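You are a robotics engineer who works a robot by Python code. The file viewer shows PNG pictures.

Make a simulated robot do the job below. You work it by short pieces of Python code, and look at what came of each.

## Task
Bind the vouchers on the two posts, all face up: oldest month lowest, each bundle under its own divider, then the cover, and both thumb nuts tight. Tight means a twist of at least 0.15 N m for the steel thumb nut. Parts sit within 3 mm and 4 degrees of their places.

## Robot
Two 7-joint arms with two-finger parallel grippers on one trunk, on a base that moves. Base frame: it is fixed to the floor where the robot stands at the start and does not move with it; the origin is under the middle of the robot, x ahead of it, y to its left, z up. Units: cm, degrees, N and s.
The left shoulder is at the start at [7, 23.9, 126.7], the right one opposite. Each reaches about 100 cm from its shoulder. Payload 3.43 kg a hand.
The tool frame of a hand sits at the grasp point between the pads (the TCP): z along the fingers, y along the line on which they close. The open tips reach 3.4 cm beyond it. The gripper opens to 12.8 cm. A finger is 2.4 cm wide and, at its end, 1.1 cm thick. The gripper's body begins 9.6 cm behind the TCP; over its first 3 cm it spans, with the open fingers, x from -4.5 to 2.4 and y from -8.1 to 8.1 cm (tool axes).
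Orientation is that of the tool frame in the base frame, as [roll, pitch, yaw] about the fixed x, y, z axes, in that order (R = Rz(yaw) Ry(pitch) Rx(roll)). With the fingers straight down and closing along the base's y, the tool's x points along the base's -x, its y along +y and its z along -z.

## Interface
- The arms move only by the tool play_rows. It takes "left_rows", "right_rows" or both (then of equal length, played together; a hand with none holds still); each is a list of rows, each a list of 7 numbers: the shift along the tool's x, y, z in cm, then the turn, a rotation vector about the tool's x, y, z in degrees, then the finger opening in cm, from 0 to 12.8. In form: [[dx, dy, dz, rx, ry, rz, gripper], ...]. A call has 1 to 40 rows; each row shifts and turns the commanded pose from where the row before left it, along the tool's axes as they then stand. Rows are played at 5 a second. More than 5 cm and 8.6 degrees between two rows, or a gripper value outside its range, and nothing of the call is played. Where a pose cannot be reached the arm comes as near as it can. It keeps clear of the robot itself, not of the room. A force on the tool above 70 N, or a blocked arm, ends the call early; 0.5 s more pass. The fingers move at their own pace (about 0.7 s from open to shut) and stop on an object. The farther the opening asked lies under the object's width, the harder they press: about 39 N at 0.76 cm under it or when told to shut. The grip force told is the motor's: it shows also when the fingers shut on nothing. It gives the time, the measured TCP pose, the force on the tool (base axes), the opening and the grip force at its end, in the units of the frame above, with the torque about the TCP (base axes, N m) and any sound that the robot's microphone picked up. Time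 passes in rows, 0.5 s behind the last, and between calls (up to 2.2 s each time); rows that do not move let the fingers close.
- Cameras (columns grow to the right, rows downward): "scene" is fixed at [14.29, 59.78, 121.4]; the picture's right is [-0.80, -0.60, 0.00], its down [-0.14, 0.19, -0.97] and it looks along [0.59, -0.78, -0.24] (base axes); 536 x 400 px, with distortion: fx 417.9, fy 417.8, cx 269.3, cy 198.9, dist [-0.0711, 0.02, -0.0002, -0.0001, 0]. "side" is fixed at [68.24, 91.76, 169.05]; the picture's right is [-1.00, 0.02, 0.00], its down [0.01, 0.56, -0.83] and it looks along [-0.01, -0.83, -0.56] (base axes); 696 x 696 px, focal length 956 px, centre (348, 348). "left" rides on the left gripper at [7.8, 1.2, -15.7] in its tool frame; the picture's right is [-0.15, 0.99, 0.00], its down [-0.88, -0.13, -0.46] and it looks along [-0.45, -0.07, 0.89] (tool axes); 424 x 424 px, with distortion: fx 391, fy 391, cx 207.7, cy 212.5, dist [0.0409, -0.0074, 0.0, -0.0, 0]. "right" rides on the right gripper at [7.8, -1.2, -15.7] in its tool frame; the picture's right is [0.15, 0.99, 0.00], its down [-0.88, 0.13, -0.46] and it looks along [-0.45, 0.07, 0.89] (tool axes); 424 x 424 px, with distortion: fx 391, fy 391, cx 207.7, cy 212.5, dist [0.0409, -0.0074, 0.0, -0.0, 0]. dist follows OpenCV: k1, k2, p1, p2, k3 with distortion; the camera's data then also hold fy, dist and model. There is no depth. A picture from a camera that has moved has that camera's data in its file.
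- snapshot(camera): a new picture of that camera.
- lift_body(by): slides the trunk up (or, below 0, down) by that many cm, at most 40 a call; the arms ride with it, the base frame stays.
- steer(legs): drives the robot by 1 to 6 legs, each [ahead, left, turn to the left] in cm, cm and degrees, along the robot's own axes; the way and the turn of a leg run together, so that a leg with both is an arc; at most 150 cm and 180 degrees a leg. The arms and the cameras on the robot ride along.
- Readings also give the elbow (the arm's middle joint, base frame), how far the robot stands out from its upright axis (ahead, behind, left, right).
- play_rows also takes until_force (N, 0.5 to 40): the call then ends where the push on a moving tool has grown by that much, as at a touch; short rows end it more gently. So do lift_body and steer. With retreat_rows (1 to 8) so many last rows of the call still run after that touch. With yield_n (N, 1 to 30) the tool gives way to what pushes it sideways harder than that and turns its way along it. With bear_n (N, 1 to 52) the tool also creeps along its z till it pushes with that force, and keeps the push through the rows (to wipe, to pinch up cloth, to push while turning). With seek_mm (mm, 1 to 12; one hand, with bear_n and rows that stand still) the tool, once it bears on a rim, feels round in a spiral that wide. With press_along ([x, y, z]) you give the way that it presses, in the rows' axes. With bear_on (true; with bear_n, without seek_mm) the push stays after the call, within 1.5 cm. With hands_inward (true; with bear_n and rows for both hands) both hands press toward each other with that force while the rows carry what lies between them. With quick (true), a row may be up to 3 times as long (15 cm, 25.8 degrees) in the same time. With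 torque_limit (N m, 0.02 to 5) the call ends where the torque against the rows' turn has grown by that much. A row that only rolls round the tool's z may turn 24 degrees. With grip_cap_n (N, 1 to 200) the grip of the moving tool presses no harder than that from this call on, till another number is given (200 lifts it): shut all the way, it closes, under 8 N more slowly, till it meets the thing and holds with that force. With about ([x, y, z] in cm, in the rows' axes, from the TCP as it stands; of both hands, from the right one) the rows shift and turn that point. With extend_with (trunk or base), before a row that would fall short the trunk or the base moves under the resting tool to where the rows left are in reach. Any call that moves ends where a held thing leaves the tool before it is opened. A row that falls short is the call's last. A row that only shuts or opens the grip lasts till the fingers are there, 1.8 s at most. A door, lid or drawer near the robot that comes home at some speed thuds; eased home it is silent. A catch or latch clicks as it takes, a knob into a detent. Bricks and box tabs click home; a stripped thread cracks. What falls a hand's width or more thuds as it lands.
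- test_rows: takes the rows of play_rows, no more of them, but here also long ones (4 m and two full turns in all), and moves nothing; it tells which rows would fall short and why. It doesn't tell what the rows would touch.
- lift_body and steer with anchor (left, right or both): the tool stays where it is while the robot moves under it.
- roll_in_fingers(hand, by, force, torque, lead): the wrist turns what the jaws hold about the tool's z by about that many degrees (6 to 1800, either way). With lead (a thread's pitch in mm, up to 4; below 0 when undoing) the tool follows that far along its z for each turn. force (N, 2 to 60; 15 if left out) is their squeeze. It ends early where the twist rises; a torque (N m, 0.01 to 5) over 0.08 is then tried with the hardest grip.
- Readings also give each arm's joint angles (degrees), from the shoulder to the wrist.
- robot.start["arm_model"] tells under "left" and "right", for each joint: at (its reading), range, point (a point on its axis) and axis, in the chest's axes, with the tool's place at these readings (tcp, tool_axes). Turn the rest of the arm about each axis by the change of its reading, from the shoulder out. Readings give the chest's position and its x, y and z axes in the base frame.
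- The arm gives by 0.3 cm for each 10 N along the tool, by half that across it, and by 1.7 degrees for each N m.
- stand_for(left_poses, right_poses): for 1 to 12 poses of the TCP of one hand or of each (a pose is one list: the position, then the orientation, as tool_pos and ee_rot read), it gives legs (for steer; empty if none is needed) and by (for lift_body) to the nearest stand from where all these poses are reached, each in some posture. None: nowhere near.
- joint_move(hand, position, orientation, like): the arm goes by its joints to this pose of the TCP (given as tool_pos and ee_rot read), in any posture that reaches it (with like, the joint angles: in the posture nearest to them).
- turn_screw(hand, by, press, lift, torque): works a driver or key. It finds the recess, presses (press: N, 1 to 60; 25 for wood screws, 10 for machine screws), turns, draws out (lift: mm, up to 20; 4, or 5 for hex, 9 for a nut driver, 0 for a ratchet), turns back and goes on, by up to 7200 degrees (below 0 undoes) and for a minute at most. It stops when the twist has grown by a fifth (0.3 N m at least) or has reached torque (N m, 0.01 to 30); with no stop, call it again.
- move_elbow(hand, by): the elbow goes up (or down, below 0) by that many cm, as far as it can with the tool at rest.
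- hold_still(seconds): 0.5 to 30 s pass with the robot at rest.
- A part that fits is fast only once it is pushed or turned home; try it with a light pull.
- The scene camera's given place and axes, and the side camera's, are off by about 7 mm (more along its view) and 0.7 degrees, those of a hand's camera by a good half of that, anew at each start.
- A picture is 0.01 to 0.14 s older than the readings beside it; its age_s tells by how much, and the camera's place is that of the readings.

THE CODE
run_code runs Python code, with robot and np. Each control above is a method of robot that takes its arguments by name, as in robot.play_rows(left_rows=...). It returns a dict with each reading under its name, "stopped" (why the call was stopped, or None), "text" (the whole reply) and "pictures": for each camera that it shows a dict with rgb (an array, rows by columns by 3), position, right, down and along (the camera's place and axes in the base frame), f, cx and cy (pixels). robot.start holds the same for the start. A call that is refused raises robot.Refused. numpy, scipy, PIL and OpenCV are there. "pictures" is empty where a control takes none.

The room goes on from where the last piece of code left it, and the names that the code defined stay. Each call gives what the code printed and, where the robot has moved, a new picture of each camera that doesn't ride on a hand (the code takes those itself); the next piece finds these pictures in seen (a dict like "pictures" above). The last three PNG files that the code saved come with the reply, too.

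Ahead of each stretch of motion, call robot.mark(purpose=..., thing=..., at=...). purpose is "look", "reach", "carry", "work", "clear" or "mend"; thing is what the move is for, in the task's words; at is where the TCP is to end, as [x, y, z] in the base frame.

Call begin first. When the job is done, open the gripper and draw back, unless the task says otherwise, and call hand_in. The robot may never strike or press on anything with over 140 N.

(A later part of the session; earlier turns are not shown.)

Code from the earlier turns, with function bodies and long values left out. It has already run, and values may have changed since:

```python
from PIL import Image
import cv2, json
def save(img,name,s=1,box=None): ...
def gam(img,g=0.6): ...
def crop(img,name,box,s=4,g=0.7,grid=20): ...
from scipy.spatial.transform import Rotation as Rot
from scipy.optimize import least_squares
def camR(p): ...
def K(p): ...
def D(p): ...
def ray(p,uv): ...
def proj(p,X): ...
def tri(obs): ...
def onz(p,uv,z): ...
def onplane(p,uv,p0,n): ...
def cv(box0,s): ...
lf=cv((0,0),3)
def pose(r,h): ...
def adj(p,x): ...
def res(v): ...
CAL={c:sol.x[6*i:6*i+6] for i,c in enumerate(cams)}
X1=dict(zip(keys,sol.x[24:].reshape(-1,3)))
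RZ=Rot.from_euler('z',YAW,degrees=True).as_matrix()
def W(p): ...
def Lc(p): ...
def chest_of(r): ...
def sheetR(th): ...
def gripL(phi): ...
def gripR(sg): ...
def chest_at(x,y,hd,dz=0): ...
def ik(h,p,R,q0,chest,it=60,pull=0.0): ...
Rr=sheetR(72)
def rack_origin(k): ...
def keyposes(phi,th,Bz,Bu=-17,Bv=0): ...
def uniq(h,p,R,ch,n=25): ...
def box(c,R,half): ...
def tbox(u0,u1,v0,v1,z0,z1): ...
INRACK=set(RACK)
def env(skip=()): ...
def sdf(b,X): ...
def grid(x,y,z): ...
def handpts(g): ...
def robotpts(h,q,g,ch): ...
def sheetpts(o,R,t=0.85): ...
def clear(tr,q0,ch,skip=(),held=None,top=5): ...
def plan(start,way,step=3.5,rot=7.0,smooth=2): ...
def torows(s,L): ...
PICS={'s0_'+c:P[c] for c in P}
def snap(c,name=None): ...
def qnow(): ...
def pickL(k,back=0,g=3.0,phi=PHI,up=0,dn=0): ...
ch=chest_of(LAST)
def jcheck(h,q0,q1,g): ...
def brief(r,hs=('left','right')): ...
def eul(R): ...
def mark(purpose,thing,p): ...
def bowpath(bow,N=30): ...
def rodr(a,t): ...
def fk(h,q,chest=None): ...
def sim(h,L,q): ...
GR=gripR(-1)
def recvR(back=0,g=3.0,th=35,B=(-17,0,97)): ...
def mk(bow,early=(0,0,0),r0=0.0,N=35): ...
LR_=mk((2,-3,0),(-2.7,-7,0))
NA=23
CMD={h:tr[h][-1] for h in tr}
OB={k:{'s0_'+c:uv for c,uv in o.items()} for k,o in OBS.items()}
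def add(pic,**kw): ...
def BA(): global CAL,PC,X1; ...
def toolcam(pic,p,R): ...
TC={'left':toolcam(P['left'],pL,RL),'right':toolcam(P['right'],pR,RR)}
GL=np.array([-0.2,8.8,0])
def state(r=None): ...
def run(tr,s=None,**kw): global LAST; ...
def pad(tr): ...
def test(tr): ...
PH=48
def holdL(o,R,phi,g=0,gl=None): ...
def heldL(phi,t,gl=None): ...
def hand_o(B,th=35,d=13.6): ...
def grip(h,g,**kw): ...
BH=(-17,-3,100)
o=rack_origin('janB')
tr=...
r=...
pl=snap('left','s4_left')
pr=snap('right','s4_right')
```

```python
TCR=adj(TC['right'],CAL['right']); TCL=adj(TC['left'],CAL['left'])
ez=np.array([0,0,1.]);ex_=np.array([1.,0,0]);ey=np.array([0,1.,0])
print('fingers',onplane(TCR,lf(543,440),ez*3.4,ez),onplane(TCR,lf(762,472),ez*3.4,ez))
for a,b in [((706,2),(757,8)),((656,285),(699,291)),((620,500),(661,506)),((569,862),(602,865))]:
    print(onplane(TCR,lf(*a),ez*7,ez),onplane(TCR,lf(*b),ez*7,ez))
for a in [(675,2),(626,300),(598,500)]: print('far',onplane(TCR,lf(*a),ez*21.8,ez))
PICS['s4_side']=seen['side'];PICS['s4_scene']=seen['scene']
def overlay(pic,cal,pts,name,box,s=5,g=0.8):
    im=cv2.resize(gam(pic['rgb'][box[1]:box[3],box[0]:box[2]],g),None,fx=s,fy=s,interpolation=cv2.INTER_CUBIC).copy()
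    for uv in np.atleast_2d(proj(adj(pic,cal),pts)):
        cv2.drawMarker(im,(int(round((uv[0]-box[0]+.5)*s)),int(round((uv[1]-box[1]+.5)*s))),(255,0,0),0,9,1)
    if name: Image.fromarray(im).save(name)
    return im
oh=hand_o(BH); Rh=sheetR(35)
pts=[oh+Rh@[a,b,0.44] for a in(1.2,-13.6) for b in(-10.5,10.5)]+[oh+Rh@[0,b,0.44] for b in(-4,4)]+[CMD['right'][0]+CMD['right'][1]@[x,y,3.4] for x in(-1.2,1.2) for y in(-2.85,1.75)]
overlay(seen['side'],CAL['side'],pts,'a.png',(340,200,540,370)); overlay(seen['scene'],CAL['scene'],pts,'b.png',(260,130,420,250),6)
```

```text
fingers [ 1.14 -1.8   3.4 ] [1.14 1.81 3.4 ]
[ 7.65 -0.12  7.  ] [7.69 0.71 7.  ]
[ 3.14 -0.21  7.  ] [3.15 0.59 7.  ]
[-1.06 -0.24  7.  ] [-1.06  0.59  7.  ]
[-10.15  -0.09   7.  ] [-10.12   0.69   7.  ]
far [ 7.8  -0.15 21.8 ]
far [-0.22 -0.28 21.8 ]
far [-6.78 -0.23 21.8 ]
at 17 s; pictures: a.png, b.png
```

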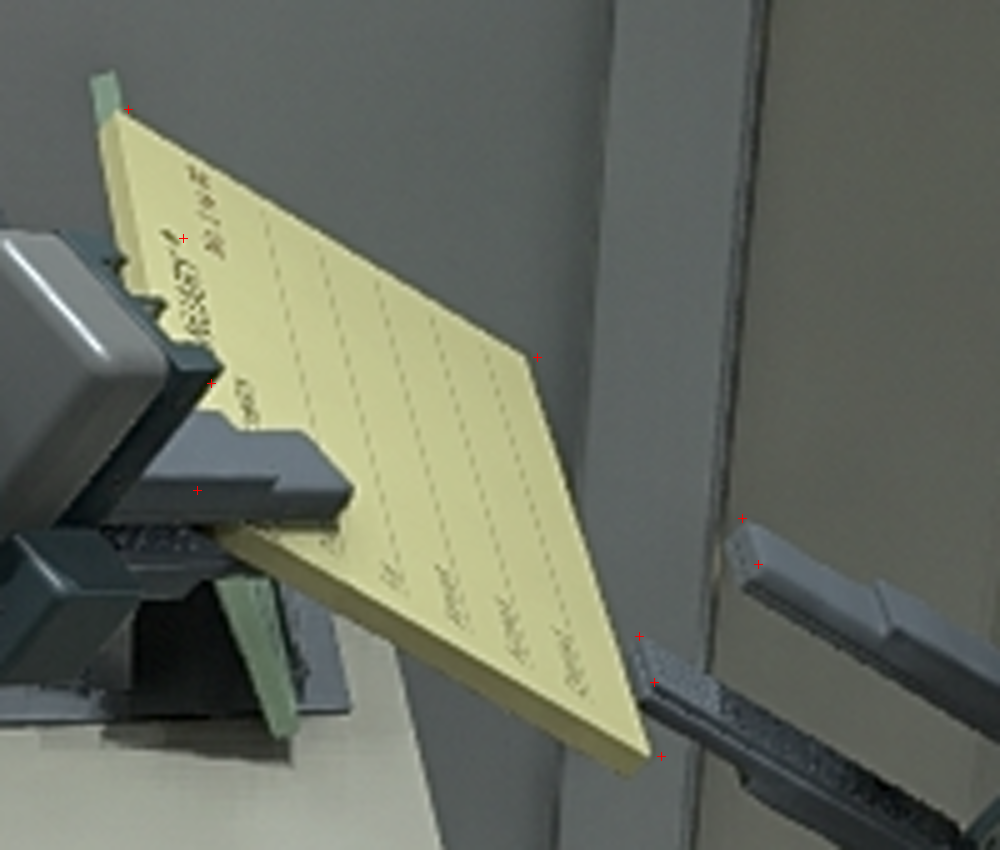

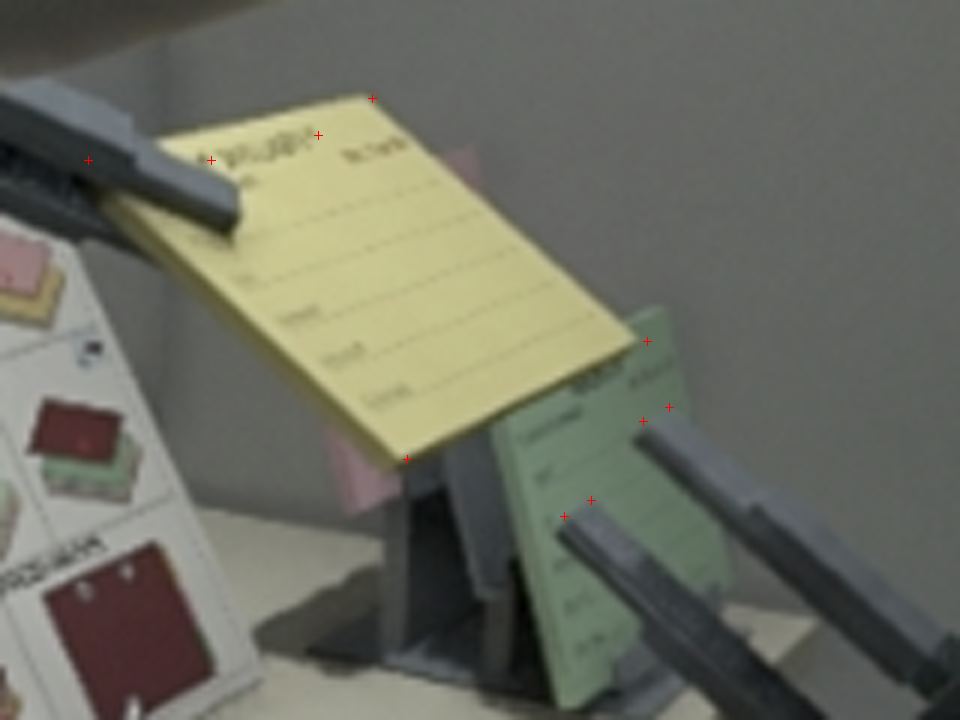

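```python
def rel(P_,d=(0,0,0),g=None,rv=(0,0,0)):
    return (P_[0]+P_[1]@np.array(d,float),P_[1]@Rot.from_rotvec(rv,degrees=True).as_matrix(),P_[2] if g is None else g)
tgt=rel(CMD['right'],(0,0.19,7.2),2.2)
tr=plan(state(),[{'right':tgt,'step':1.8}]); tr['right'].append(rel(tgt,g=0))
mark('reach','January bundle',tgt[0])
r=run(tr); brief(r,('left',))
OBSP=(W([0,2,93.5]),sheetR(85)@gripL(55),6.5)
def placeR(u,v,z,tilt=2,yaw=0,g=0,d=13.6):
    R=Rot.from_euler('z',yaw,degrees=True).as_matrix()@sheetR(-tilt); return (W([u,v,z])-d*R[:,0],R@GR,g)
st=state(); st['left']=rel(st['left'],g=3)
tr=plan(st,[{'left':rel(st['left'],(0,0,-8),3.5),'step':2.7},{'left':(W([1,8,105]),sheetR(65)@gripL(52),5),'right':placeR(-3.5,-1,91,-6)},{'left':OBSP,'right':placeR(-3,-0.25,86.6)}])
clear(tr,qnow(),ch,held=('right',np.array([0,0,13.6]),GR.T,0.88),top=10); test(tr)
```

```text
t 19.9 stopped None chest z 126.68 []
  right [-16.63  -2.93 100.14] F [-0.6, 0.7, 0.0] T [-0.05, 0.0, 0.01] gap 0.85 39.2 q [  30.   44.  -87.  115. -103.  -71.   36.] elb [-57. -27.  98.]
  text: ["right joints allow a turn about the tool's z of: [140.0, -210.0]"]
  err right [0.09 0.07 0.18] [ 0.  -0.2  0.1]
t 19.9 stopped None chest z 126.68 []
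  left [ -6.1    6.02 107.63] F [0.2, -0.4, -2.4] T [0.2, -0.08, 0.03] gap 0.87 39.3 q [ 67.  36. -68.  98. -54.  60.   4.] elb [ -0.  55. 114.]
rows 14 [(('LR', 'fing', 'sheet'), 0.9, 0), (('right', 'sheet', 'posts'), 1.5, 13), (('left', 'fing', 'sign'), 3.9, 13), (('left', 'body', 'janD'), 4.0, 2), (('left', 'fore', 'janD'), 5.2, 0), (('right', 'fing', 'board'), 5.3, 13), (('left', 'fing', 'posts'), 5.4, 13), (('left', 'body', 'sign'), 5.4, 13), (('right', 'fing', 'table'), 5.5, 13), (('right', 'sheet', 'board'), 5.6, 13)]
left end [  71.   29.  -84.   99. -104.   54.    4.] min [  67.   29.  -84.   93. -104.   54.   -4.] max [ 74.  39. -65.  99. -50.  69.   4.] err 0.0
right end [ 23.  45. -83. 121. -67. -54.  11.] min [  23.   44.  -86.  114. -103.  -70.   11.] max [ 30.  45. -83. 121. -67. -54.  36.] err 0.0
every row is in reach
at 20 s; pictures: scene, side
```

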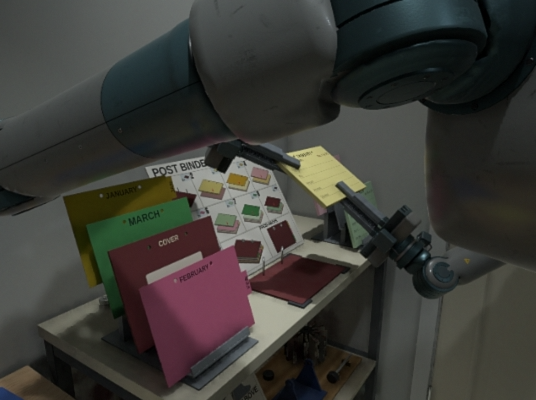

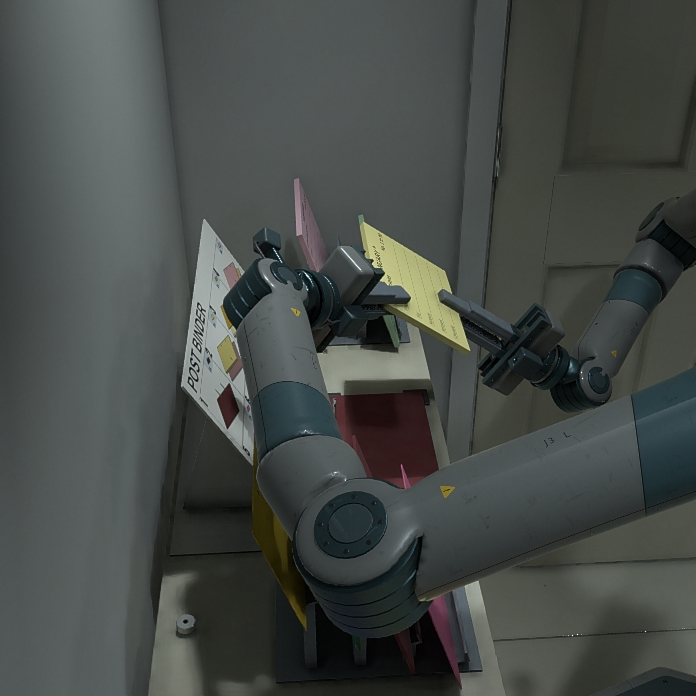

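```python
tr={'left':[st['left']]+tr['left'],'right':[CMD['right']]+tr['right']}
mark('carry','January bundle',tr['right'][-1][0])
r=run(tr)
pl=snap('left','s5_left'); crop(pl['rgb'],'a.png',(0,0,424,340),3)
pr=snap('right','s5_right'); crop(pr['rgb'],'b.png',(0,0,424,340),3)
crop(pl['rgb'],'c.png',(160,110,280,280),7)
```

```text
t 23.8 stopped None chest z 126.65 []
  left [-0.05  2.15 93.62] F [0.3, 0.0, 0.8] T [0.03, 0.0, 0.02] gap 6.44 0.0 q [  71.   30.  -84.  100. -105.   54.    6.] elb [  1.  50. 114.]
  right [-16.61  -0.12  87.13] F [0.0, 0.5, 0.4] T [-0.01, 0.16, 0.0] gap 0.85 38.5 q [ 28.  45. -90. 122. -66. -59.  12.] elb [-58. -27.  98.]
  text: ["left joints allow a turn about the tool's z of: [180.0, -210.0]", "right joints allow a turn about the tool's z of: [330.0, -200.0]"]
  err left [-0.05  0.15  0.12] [-0.24 -0.26  0.28]
  err right [-0.02  0.13  0.06] [ 0.   0.2 -0.1]
at 24 s; pictures: scene, side, a.png, b.png, c.png
```

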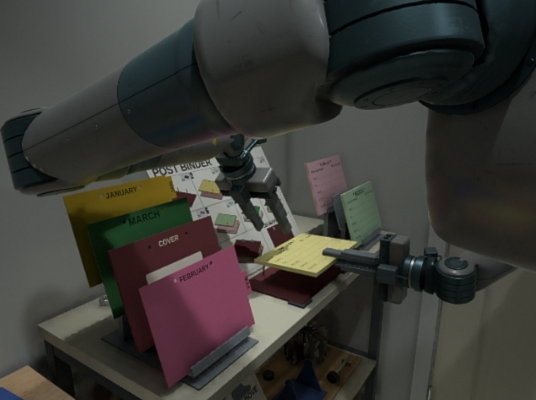

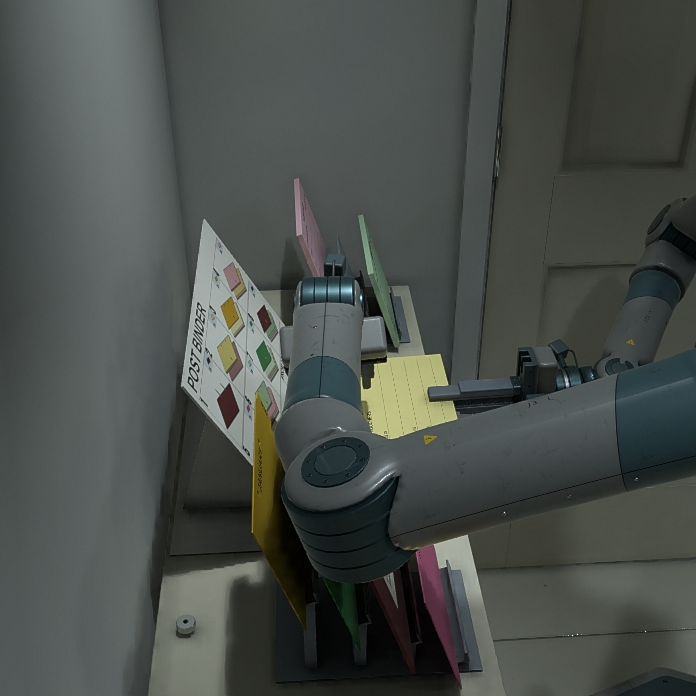

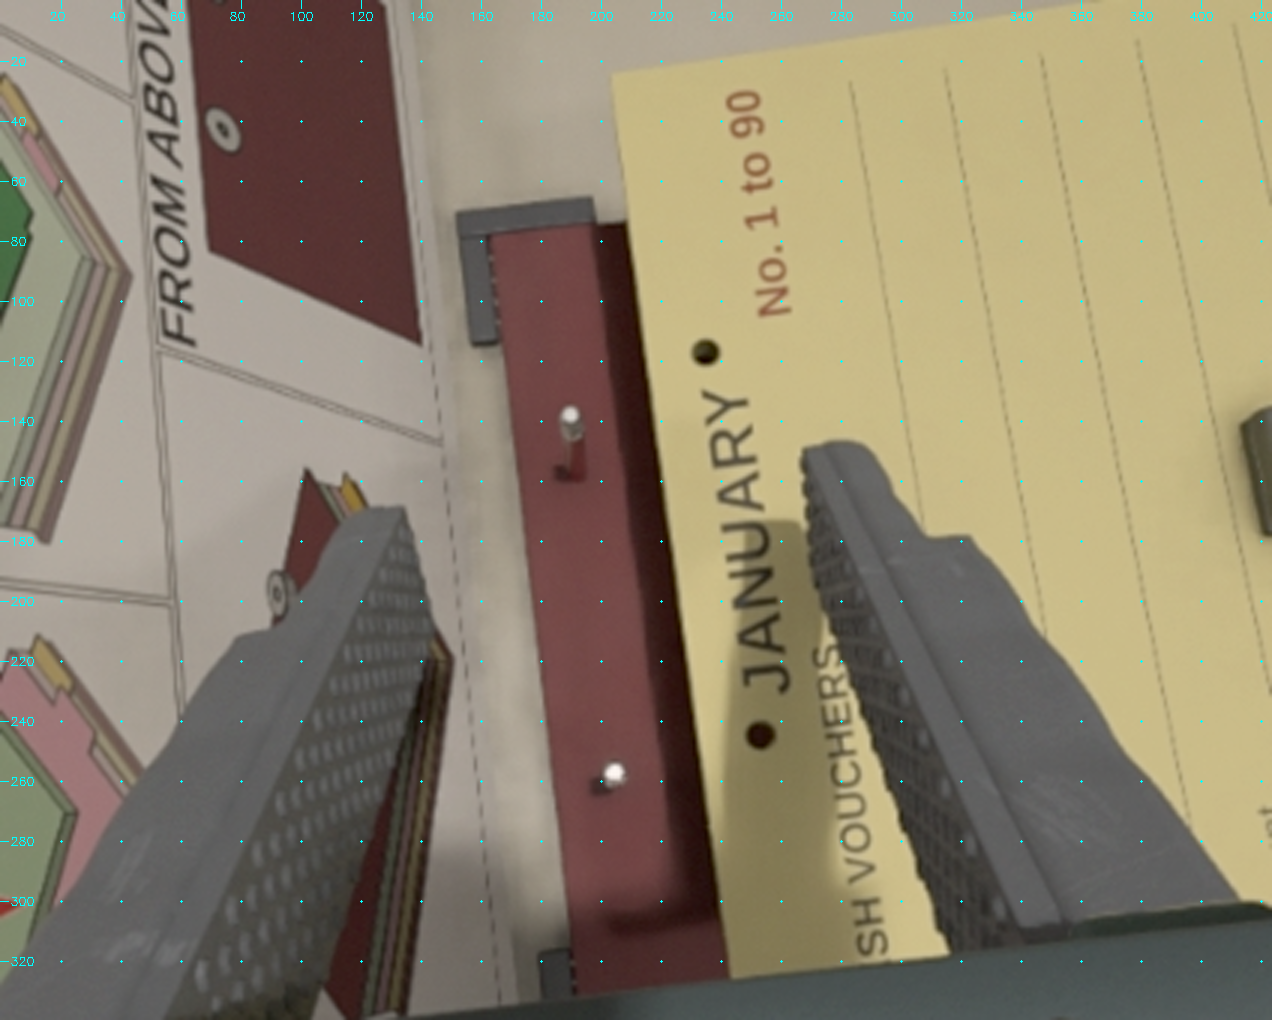

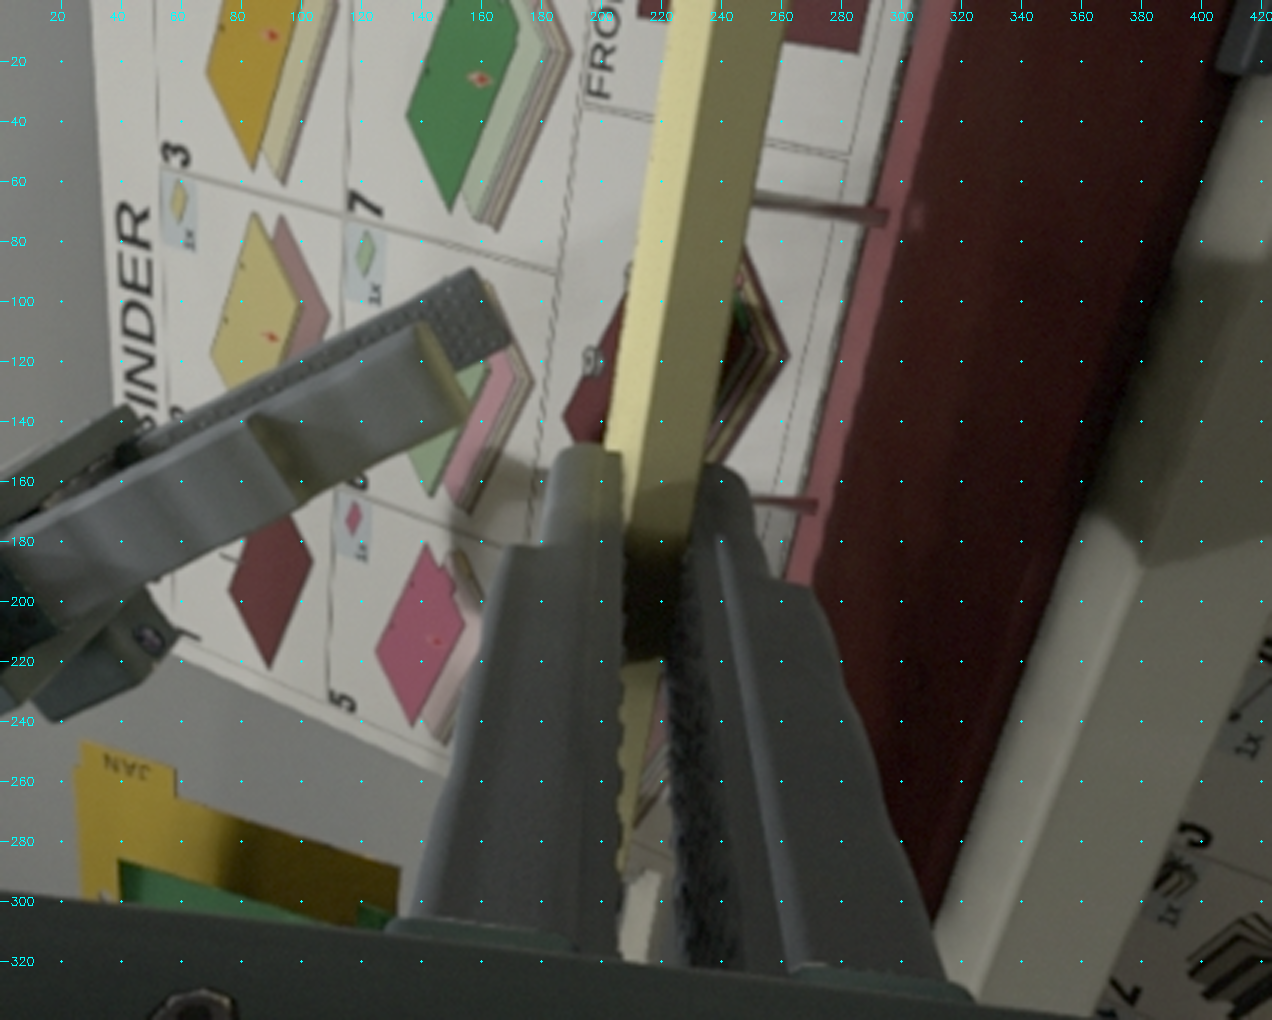

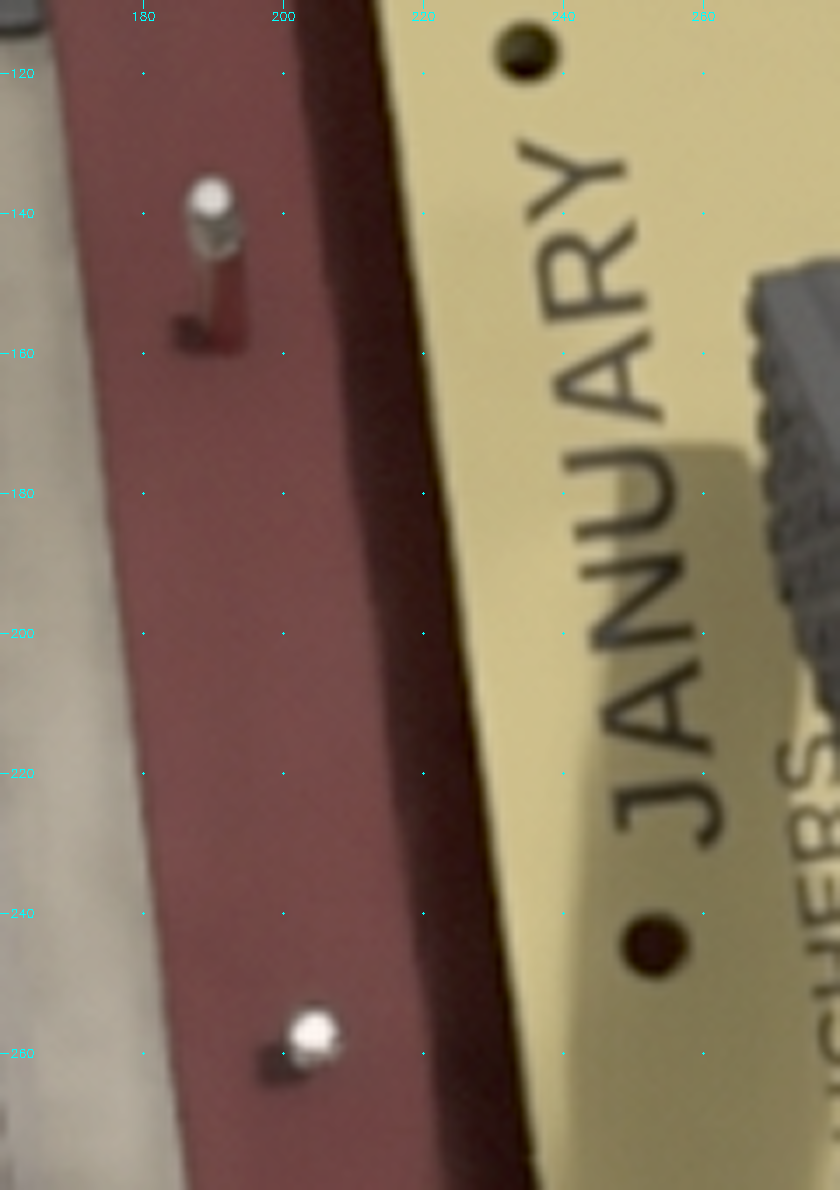

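```python
from scipy import ndimage as ndi
def snapavg(c,name=None,n=4):
    ps=[snap(c) for _ in range(n)]; p=dict(ps[-1]); p['rgb']=np.mean([q['rgb'] for q in ps],0).round().astype(np.uint8)
    if name: PICS[name]=p
    return p
def disc(img,uv,r0,search=4,sign=None):
    """centre of a disc: first a ring match, then a fit of a blurred disc in colour"""
    im=img.astype(float); best=None; th=np.linspace(0,2*np.pi,24,endpoint=False)
    def samp(x,y): return np.stack([ndi.map_coordinates(im[...,c],[y,x],order=1) for c in range(3)],-1)
    dx,dy=np.meshgrid(np.arange(-search,search+.1,.5),np.arange(-search,search+.1,.5)); cx=(uv[0]+dx).ravel()[:,None]; cy=(uv[1]+dy).ravel()[:,None]
    a=samp(cx+(r0-1.5)*np.cos(th),cy+(r0-1.5)*np.sin(th)); b=samp(cx+(r0+1.8)*np.cos(th),cy+(r0+1.8)*np.sin(th))
    d=(a-b).sum(-1)*sign if sign else np.linalg.norm(a-b,axis=-1)
    sc=np.sort(d,1)[:,:12].mean(1); i=sc.argmax(); c0=np.array([cx[i,0],cy[i,0]])
    yy,xx=np.mgrid[int(c0[1])-9:int(c0[1])+11,int(c0[0])-9:int(c0[0])+11]; m=np.hypot(xx-c0[0],yy-c0[1])<r0+2.6; xx=xx[m];yy=yy[m]; V=im[yy,xx]
    def res(v):
        w=1/(1+np.exp((np.hypot(xx-v[0],yy-v[1])-v[2])/0.45)); A=np.stack([w,1-w],1)
        return (A@np.linalg.lstsq(A,V,rcond=None)[0]-V).ravel()
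    so=least_squares(res,[c0[0],c0[1],r0]); return so.x[:2],so.x[2],np.sqrt(np.mean(so.fun**2))
def pair(pc,uvL,uvR,dz=0):
    from scipy.optimize import brentq
    z=brentq(lambda z:np.linalg.norm(onz(pc,uvL,z+dz/2)-onz(pc,uvR,z-dz/2))-8.0,70,100)
    A,B=Lc(onz(pc,uvL,z+dz/2)),Lc(onz(pc,uvR,z-dz/2)); d=A-B
    return (A+B)/2,np.degrees(np.arctan2(-d[0],d[1]))
pl=snapavg('left','s5_left'); pc=adj(pl,CAL['left'])
pt=[disc(pl['rgb'],uv,3,sign=1) for uv in [(204.4,256.8),(189.7,137.6)]]; hl=[disc(pl['rgb'],uv,4.6,sign=-1) for uv in [(253,244.5),(234.8,117)]]
print(pt,hl); np.set_printoptions(precision=3)
print(pair(pc,pt[0][0],pt[1][0]),pair(pc,hl[0][0],hl[1][0]))
add('s5_left',postL_top=tuple(pt[0][0]),postR_top=tuple(pt[1][0]),base_far_R=lf(490,236))
add('s5_right',postL_foot=lf(817,506),postR_foot=lf(887,217))
add('s3_left',janB_TL=lf(651,707),febB_TL=lf(139,648),marB_TL=lf(918,733))
add('s4_left',base_near_R=lf(157,410))
BA()
for k in X1: print(k,Lc(X1[k]),[np.round(proj(PC[c],X1[k])-uv,1).tolist() for c,uv in OB[k].items()])
pc=adj(pl,CAL['left']); print(pair(pc,pt[0][0],pt[1][0]),pair(pc,hl[0][0],hl[1][0]))
TCR=adj(TC['right'],CAL['right']); TCL=adj(TC['left'],CAL['left'])
for a,b,c in [((712,2),(786,28),(672,2)),((668,270),(741,280),(630,275)),((640,450),(706,458),(607,440))]:
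    print(onplane(TCR,lf(*a),ez*0,ez),onplane(TCR,lf(*b),ez*0,ez),onplane(TCR,lf(*c),ez*14.8,ez))
```

```text
[(array([204.34, 257.09]), np.float64(2.820883651978146), np.float64(10.850071955309843)), (array([189.59, 137.81]), np.float64(2.3941427409480744), np.float64(7.405728740322499))] [(array([253.11, 244.65]), np.float64(4.866149293222557), np.float64(3.646632555507916)), (array([234.87, 117.12]), np.float64(4.535647670869793), np.float64(6.886186162547141))]
(array([ 0.071, -0.077, 84.905]), np.float64(0.19447145744947136)) (array([-2.893, -0.38 , 86.819]), np.float64(0.22257374970607563))
{'scene': array([ 0.349, -0.054,  1.835, -0.404,  0.426, -0.095]), 'side': array([-0.381, -0.038, -0.197,  0.105, -0.29 ,  0.057]), 'left': array([0.118, 0.092, 0.858, 0.202, 0.093, 0.22 ]), 'right': array([-0.506, -0.116,  0.717, -0.608, -0.002, -0.207])} 55.63429133245607
{'s0_left': array([ 0.003, -0.014, -0.048, -0.   ,  0.008, -0.031]), 's0_right': array([ 0.067,  0.06 ,  0.01 ,  0.016, -0.022, -0.012]), 's1_left': array([-0.008, -0.067, -0.034,  0.112, -0.04 ,  0.015]), 's1_right': array([ 0.06 ,  0.006,  0.04 , -0.092,  0.074, -0.031]), 's2_left': array([ 0.032, -0.017, -0.066, -0.031,  0.04 ,  0.081]), 's3_left': array([-0.125, -0.076,  0.042,  0.03 , -0.031, -0.01 ]), 's4_left': array([ 0.023, -0.061, -0.002,  0.044,  0.017,  0.02 ]), 's5_left': array([ 0.022, -0.055, -0.019,  0.011,  0.005, -0.008]), 's5_right': array([ 0.3  ,  0.117, -0.039, -0.049,  0.073,  0.03 ])}
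base_far_R [  1.617 -10.88   80.54 ] [[-0.4, -0.3], [-0.3, 0.0], [0.5, -0.5], [-1.4, 0.1], [-0.1, 0.2]]
base_near_R [-13.938 -11.023  80.53 ] [[0.3, -0.8], [-0.4, -0.0], [0.1, -0.0], [0.2, 0.1], [0.0, -0.1]]
base_near_L [-13.943  10.753  80.546] [[0.3, 0.1], [-0.1, 0.1], [-0.2, 0.2]]
postL_foot [ 0.04   3.884 80.542] [[-0.1, -0.2], [0.0, -0.0], [-0.6, -0.1], [-0.5, -0.1], [-0.5, -0.6], [-0.0, 0.3]]
postR_foot [ 0.04  -4.089 80.556] [[0.1, -0.0], [0.2, 0.5], [-0.5, 0.1], [0.0, -0.0], [0.7, -1.6], [0.2, -0.1]]
postL_top [ 0.027  3.878 85.123] [[-0.4, -0.0], [0.1, -0.5], [0.8, -0.2], [0.2, 0.6], [0.0, 0.1]]
postR_top [ 0.033 -4.089 85.124] [[-0.2, 0.1], [0.1, 0.4], [0.5, 0.2], [0.2, 0.1], [0.1, 0.3], [0.1, -0.3]]
febD_TR [-6.517 22.849 95.191] [[0.2, 0.3], [-0.4, -0.5], [-0.2, 0.0]]
febD_TL [-6.518 44.028 94.906] [[0.1, -1.0], [-0.5, 2.7]]
febD_BL [-11.073  43.71   81.122] [[-0.0, 0.3], [0.2, -0.3]]
cov_TR [-0.856 22.482 99.573] [[-0.7, 0.1], [-0.5, -0.3], [-0.2, -0.7]]
cov_TL [-0.877 44.197 99.565] [[0.0, 0.0], [-0.0, -0.1]]
cov_BL [-5.798 44.09  84.69 ] [[0.0, -0.1], [-0.1, 0.1]]
marD_TR [  4.473  22.957 102.337] [[0.0, 0.1], [0.0, -0.1], [-0.0, 0.0]]
marD_TL [  4.528  43.719 102.333] [[-0.0, 0.2], [0.2, -0.3]]
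marD_BL [-0.042 43.743 88.391] [[0.0, -0.1], [-0.0, 0.1]]
janD_TR [  9.944  22.892 105.946] [[0.2, -0.1], [0.1, 0.0]]
janD_TL [ 10.011  43.714 105.954] [[-0.0, 0.1], [0.1, 0.0]]
janD_BL [ 5.387 43.801 92.055] [[0.0, -0.0], [-0.0, 0.0]]
janD_hR [  9.481  29.344 104.908] [[0.2, 0.2], [0.1, 0.1]]
cov_hR [-1.619 29.338 98.272] [[0.5, 0.1], [0.1, 0.1]]
febD_hR [-6.933 29.353 94.16 ] [[0.2, 0.0], [0.1, 0.1]]
nut2 [19.31  32.677 81.426] [[0.0, -0.1], [-0.1, 0.1]]
marB_TL [ -7.118 -22.549  95.423] [[0.2, -0.3], [0.1, 0.3], [-0.1, -0.4], [-0.1, 0.0]]
marB_BL [-11.744 -22.734  81.2  ] [[-0.2, 0.2], [0.5, -0.1], [0.1, -0.1], [-0.2, 0.0]]
janB_TL [ -1.661 -22.493  99.013] [[-0.2, -0.1], [0.3, 0.3], [-0.1, -0.1], [-0.0, -0.5], [0.1, 0.1], [-0.0, -0.2]]
febB_TL [  3.794 -22.506 102.622] [[0.3, 0.5], [-0.1, 0.1], [-0.0, -0.2], [0.0, 0.1]]
febB_TR [  3.763 -43.58  102.624] [[-0.1, 0.3], [0.0, -0.1]]
febB_BL [ -0.808 -22.562  88.562] [[0.4, -0.3], [0.0, 0.1], [-0.1, 0.0]]
sign_BR [  3.373 -21.162  80.477] [[0.1, -0.9], [-0.0, -0.2], [0.2, 1.6], [-0.0, 1.4]]
table_nR [-15.806 -44.759  79.938] [[-0.1, 0.0], [-0.1, -0.3], [-0.2, 0.3], [0.0, 0.8], [0.4, 0.1]]
sign_TR [ 18.16  -21.143 106.46 ] [[-0.2, 0.2], [0.1, -0.1]]
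sign_TL [ 18.203  20.786 106.436] [[-0.2, 0.2], [0.0, -0.1]]
(array([ 0.066, -0.081, 84.907]), np.float64(0.0954180427766791)) (array([-2.899, -0.381, 86.821]), np.float64(0.13178439849386459))
[ 7.545 -0.438  0.   ] [7.419 0.428 0.   ] [ 7.668 -0.382 14.8  ]
[ 4.656 -0.442  0.   ] [4.672 0.47  0.   ] [ 1.792 -0.418 14.8  ]
[ 2.331 -0.424  0.   ] [2.352 0.462 0.   ] [-2.44 -0.38 14.8 ]
at 24 s; pictures: none, as the robot has not moved
```

```python
def shift(P_,d=(0,0,0),yaw=0,tilt=0,g=None,dd=13.6,roll=0):
    """move in table axes; yaw/tilt about the holes' middle"""
    c=P_[0]+dd*P_[1][:,2]; Q=RZ@Rot.from_euler('xyz',[roll,tilt,yaw],degrees=True).as_matrix()@RZ.T
    return (c+RZ@np.array(d,float)+Q@(P_[0]-c),Q@P_[1],P_[2] if g is None else g)
POST,PYAW=pair(pc,pt[0][0],pt[1][0]); PC0=pc; REF=pl
def measure(exp,r0=4.6,name='a.png',search=4):
    p=snapavg('left'); g=[proj(PC0,W(np.array(exp)+[0,b,0])) for b in(4,-4)]
    h=[disc(p['rgb'],uv,r0,search=search) for uv in g]
    sh=cv2.phaseCorrelate(np.float32(REF['rgb'][0:160,0:130,1]),np.float32(p['rgb'][0:160,0:130,1]))[0]
    H,y=pair(PC0,h[0][0],h[1][0]); print([(a.round(2),round(b,2),round(c,1)) for a,b,c in h],'cam shift',np.round(sh,2)); print('holes-posts',H-POST,'yaw',round(y-PYAW,2))
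    ims=[]
    for (uv,r_,e),b in zip(h,(4,-4)):
        x0,y0=int(uv[0])-20,int(uv[1])-20; im=cv2.resize(gam(p['rgb'][y0:y0+41,x0:x0+41],0.7),None,fx=12,fy=12,interpolation=cv2.INTER_CUBIC).copy()
        f=lambda q:(int((q[0]-x0+.5)*12),int((q[1]-y0+.5)*12))
        cv2.circle(im,f(uv),int(r_*12),(0,255,255),1)
        cv2.drawMarker(im,f(proj(PC0,W([POST[0]-b*np.radians(PYAW),POST[1]+b,H[2]]))),(255,0,0),0,14,1); ims.append(im)
    Image.fromarray(np.hstack(ims)).save(name); return H-POST,y-PYAW,p
tgt=shift(CMD['right'],(2.985,0.30,-0.72),yaw=-0.03)
tr=plan(state(),[{'right':tgt,'step':1.2}])
mark('carry','January bundle',tgt[0]); r=run(tr)
d,y,p_=measure(POST+[0,0,1.2])
```

```text
t 25.3 stopped None chest z 126.64 []
  right [-13.575   0.094  86.46 ] F [0.0, 0.1, -0.4] T [-0.02, 0.17, 0.03] gap 0.85 38.7 q [ 30.  42. -90. 118. -64. -58.  13.] elb [-56. -26.  97.]
  text: ["right joints allow a turn about the tool's z of: [330.0, -210.0]"]
  err right [0.032 0.037 0.105] [ 0.    0.2  -0.07]
[(array([204.49, 255.58]), np.float64(5.64), np.float64(50.8)), (array([189.09, 130.93]), np.float64(4.41), np.float64(8.1))] cam shift [ 0.67 -0.41]
holes-posts [-0.025 -0.045  1.159] yaw -0.02
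at 25 s; pictures: scene, side, a.png
```

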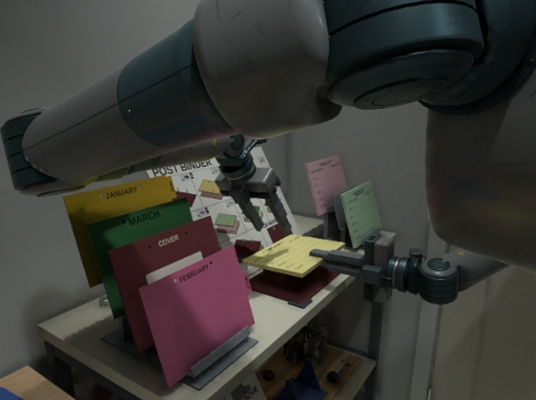

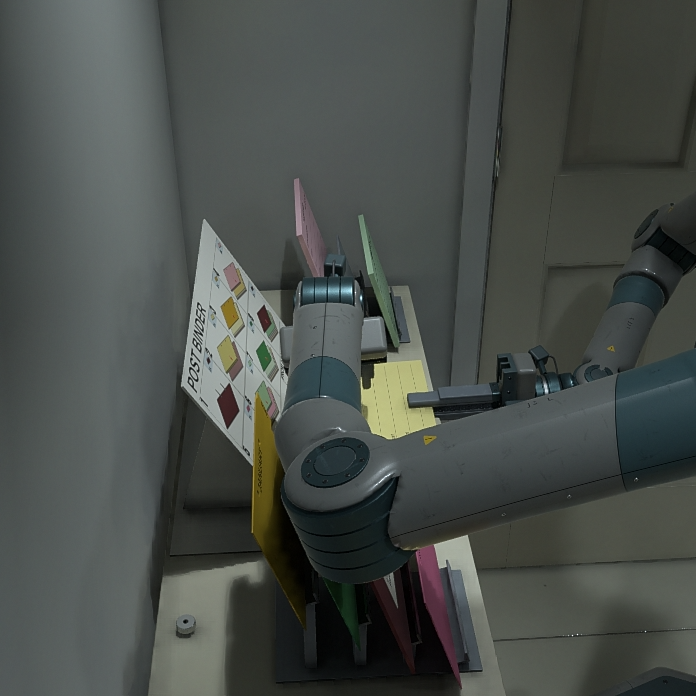

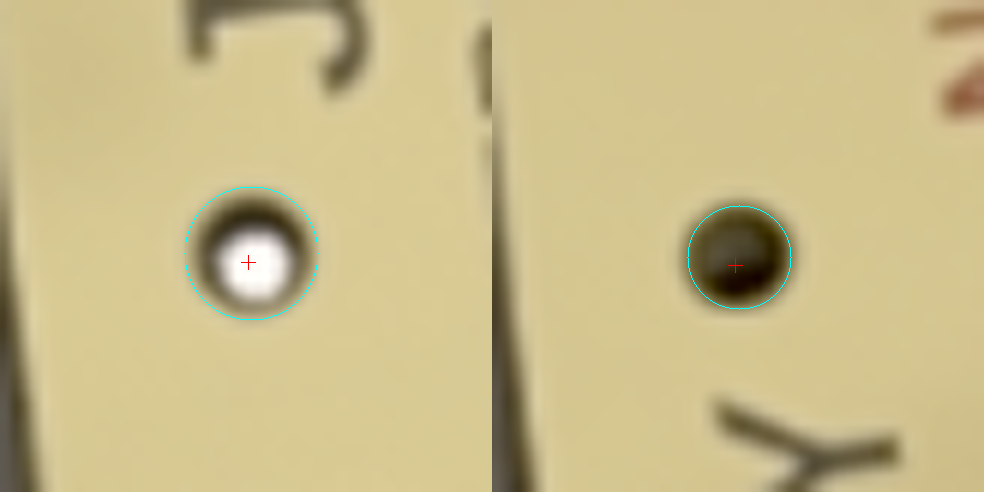

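```python
tgt=shift(CMD['right'],(0,0.015,-3.65))
tr=plan(state(),[{'right':shift(CMD['right'],(0,0.015,-0.9)),'step':0.23},{'right':tgt,'step':0.5}],smooth=0)
mark('carry','January bundle',tgt[0]); r=run(tr,until_force=6)
pl=snap('left'); crop(pl['rgb'],'a.png',(100,0,424,340),3)
pr=snap('right'); crop(pr['rgb'],'b.png',(120,0,340,260),4)
```

```text
t 27.8 stopped None chest z 126.64 []
  right [-13.581   0.165  82.93 ] F [-0.5, -1.0, 0.3] T [-0.02, 0.11, -0.09] gap 0.85 39.3 q [ 28.  41. -90. 112. -69. -57.  18.] elb [-56. -25.  96.]
  text: ["right joints allow a turn about the tool's z of: [340.0, -210.0]"]
  err right [0.026 0.093 0.225] [ 0.    0.2  -0.07]
at 28 s; pictures: scene, side, a.png, b.png
```

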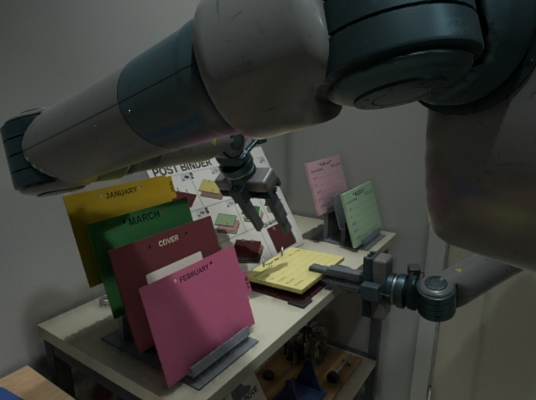

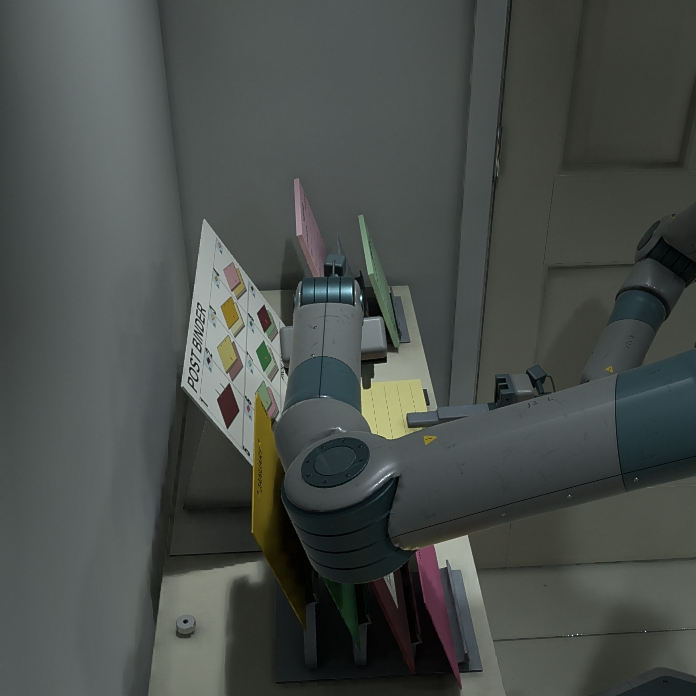

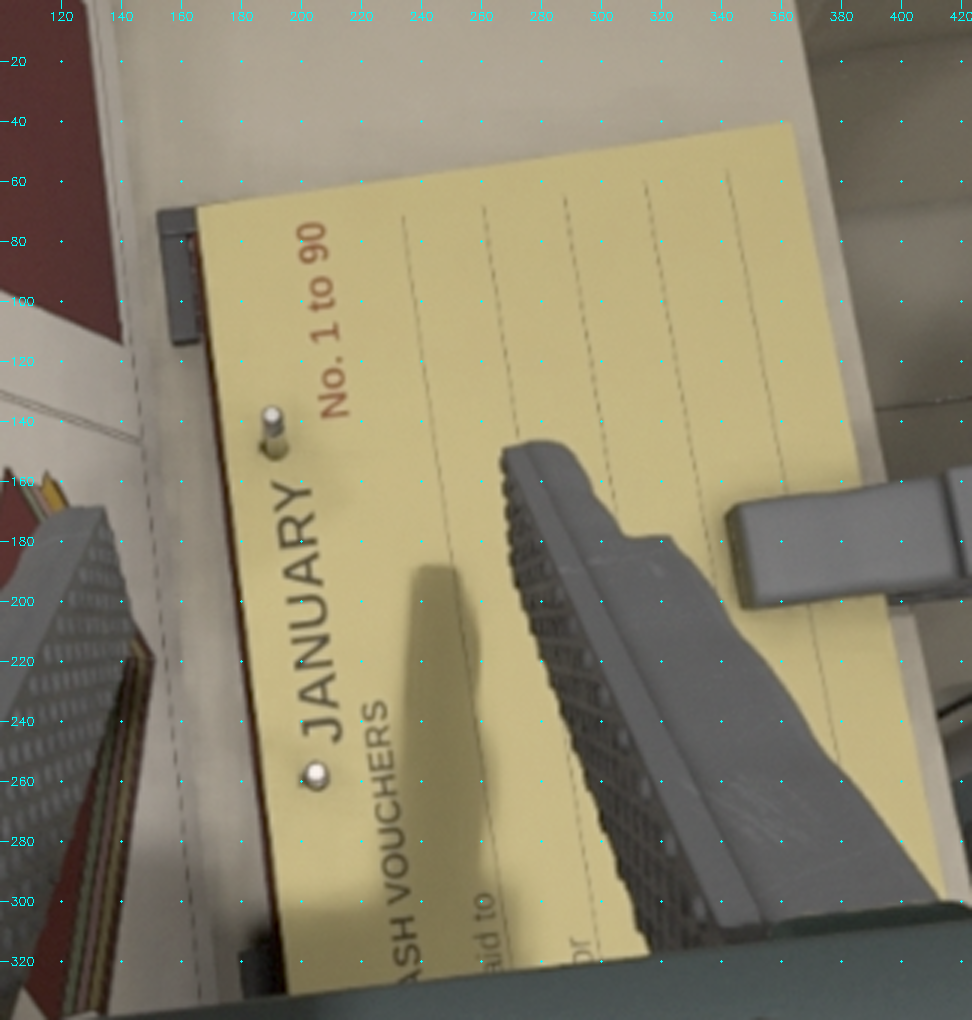

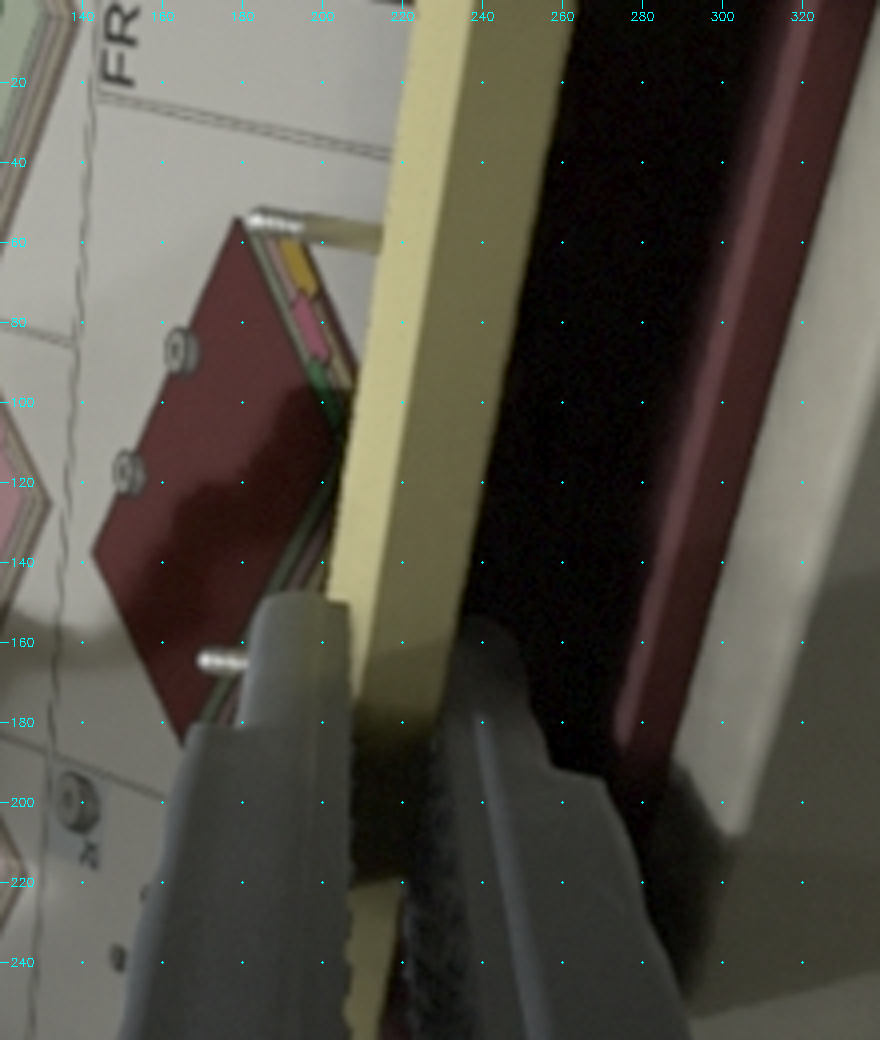

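```python
c4=cv((120,0),4)
for a in [(662,450),(628,740),(800,20)]:
    Y=onplane(TCR,c4(*a),ez*-0.3,ez); print(Y,Lc(CMD['right'][0]+CMD['right'][1]@Y))
for a in [(247,219),(198,658)]:
    Y=onplane(TCR,c4(*a),ez*13.5,ez); print(Y,Lc(CMD['right'][0]+CMD['right'][1]@Y))
st={'right':rel(CMD['right'],g=1.5)}
tr=plan(st,[{'right':shift(st['right'],(-5,0,0)),'step':0.8}]); tr['right']=[st['right']]+tr['right']
mark('clear','January bundle',tr['right'][-1][0]); r=run(tr)
pl=snap('left'); crop(pl['rgb'],'a.png',(100,0,424,340),3)
pr=snap('right'); crop(pr['rgb'],'b.png',(120,0,340,260),4)
```

```text
[ 4.257  1.982 -0.3  ] [-13.978  -4.185  80.734]
[ 1.35   2.352 -0.3  ] [-13.989  -1.277  80.364]
[ 7.808  2.24  -0.3  ] [-13.989  -7.736  80.477]
[ 4.117 -2.707 13.5  ] [-0.023 -4.052 84.939]
[-3.805 -2.723 13.5  ] [-0.018  3.87  84.955]
t 30.4 stopped None chest z 126.61 []
  right [-18.642  -0.082  82.85 ] F [0.2, -0.1, -0.2] T [0.01, -0.02, -0.01] gap 1.55 0.1 q [ 24.  44. -91. 116. -73. -60.  18.] elb [-60. -26.  97.]
  text: ["right joints allow a turn about the tool's z of: [160.0, -200.0]"]
  err right [-0.035 -0.154  0.145] [ 0.    0.2  -0.07]
at 30 s; pictures: scene, side, a.png, b.png
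```

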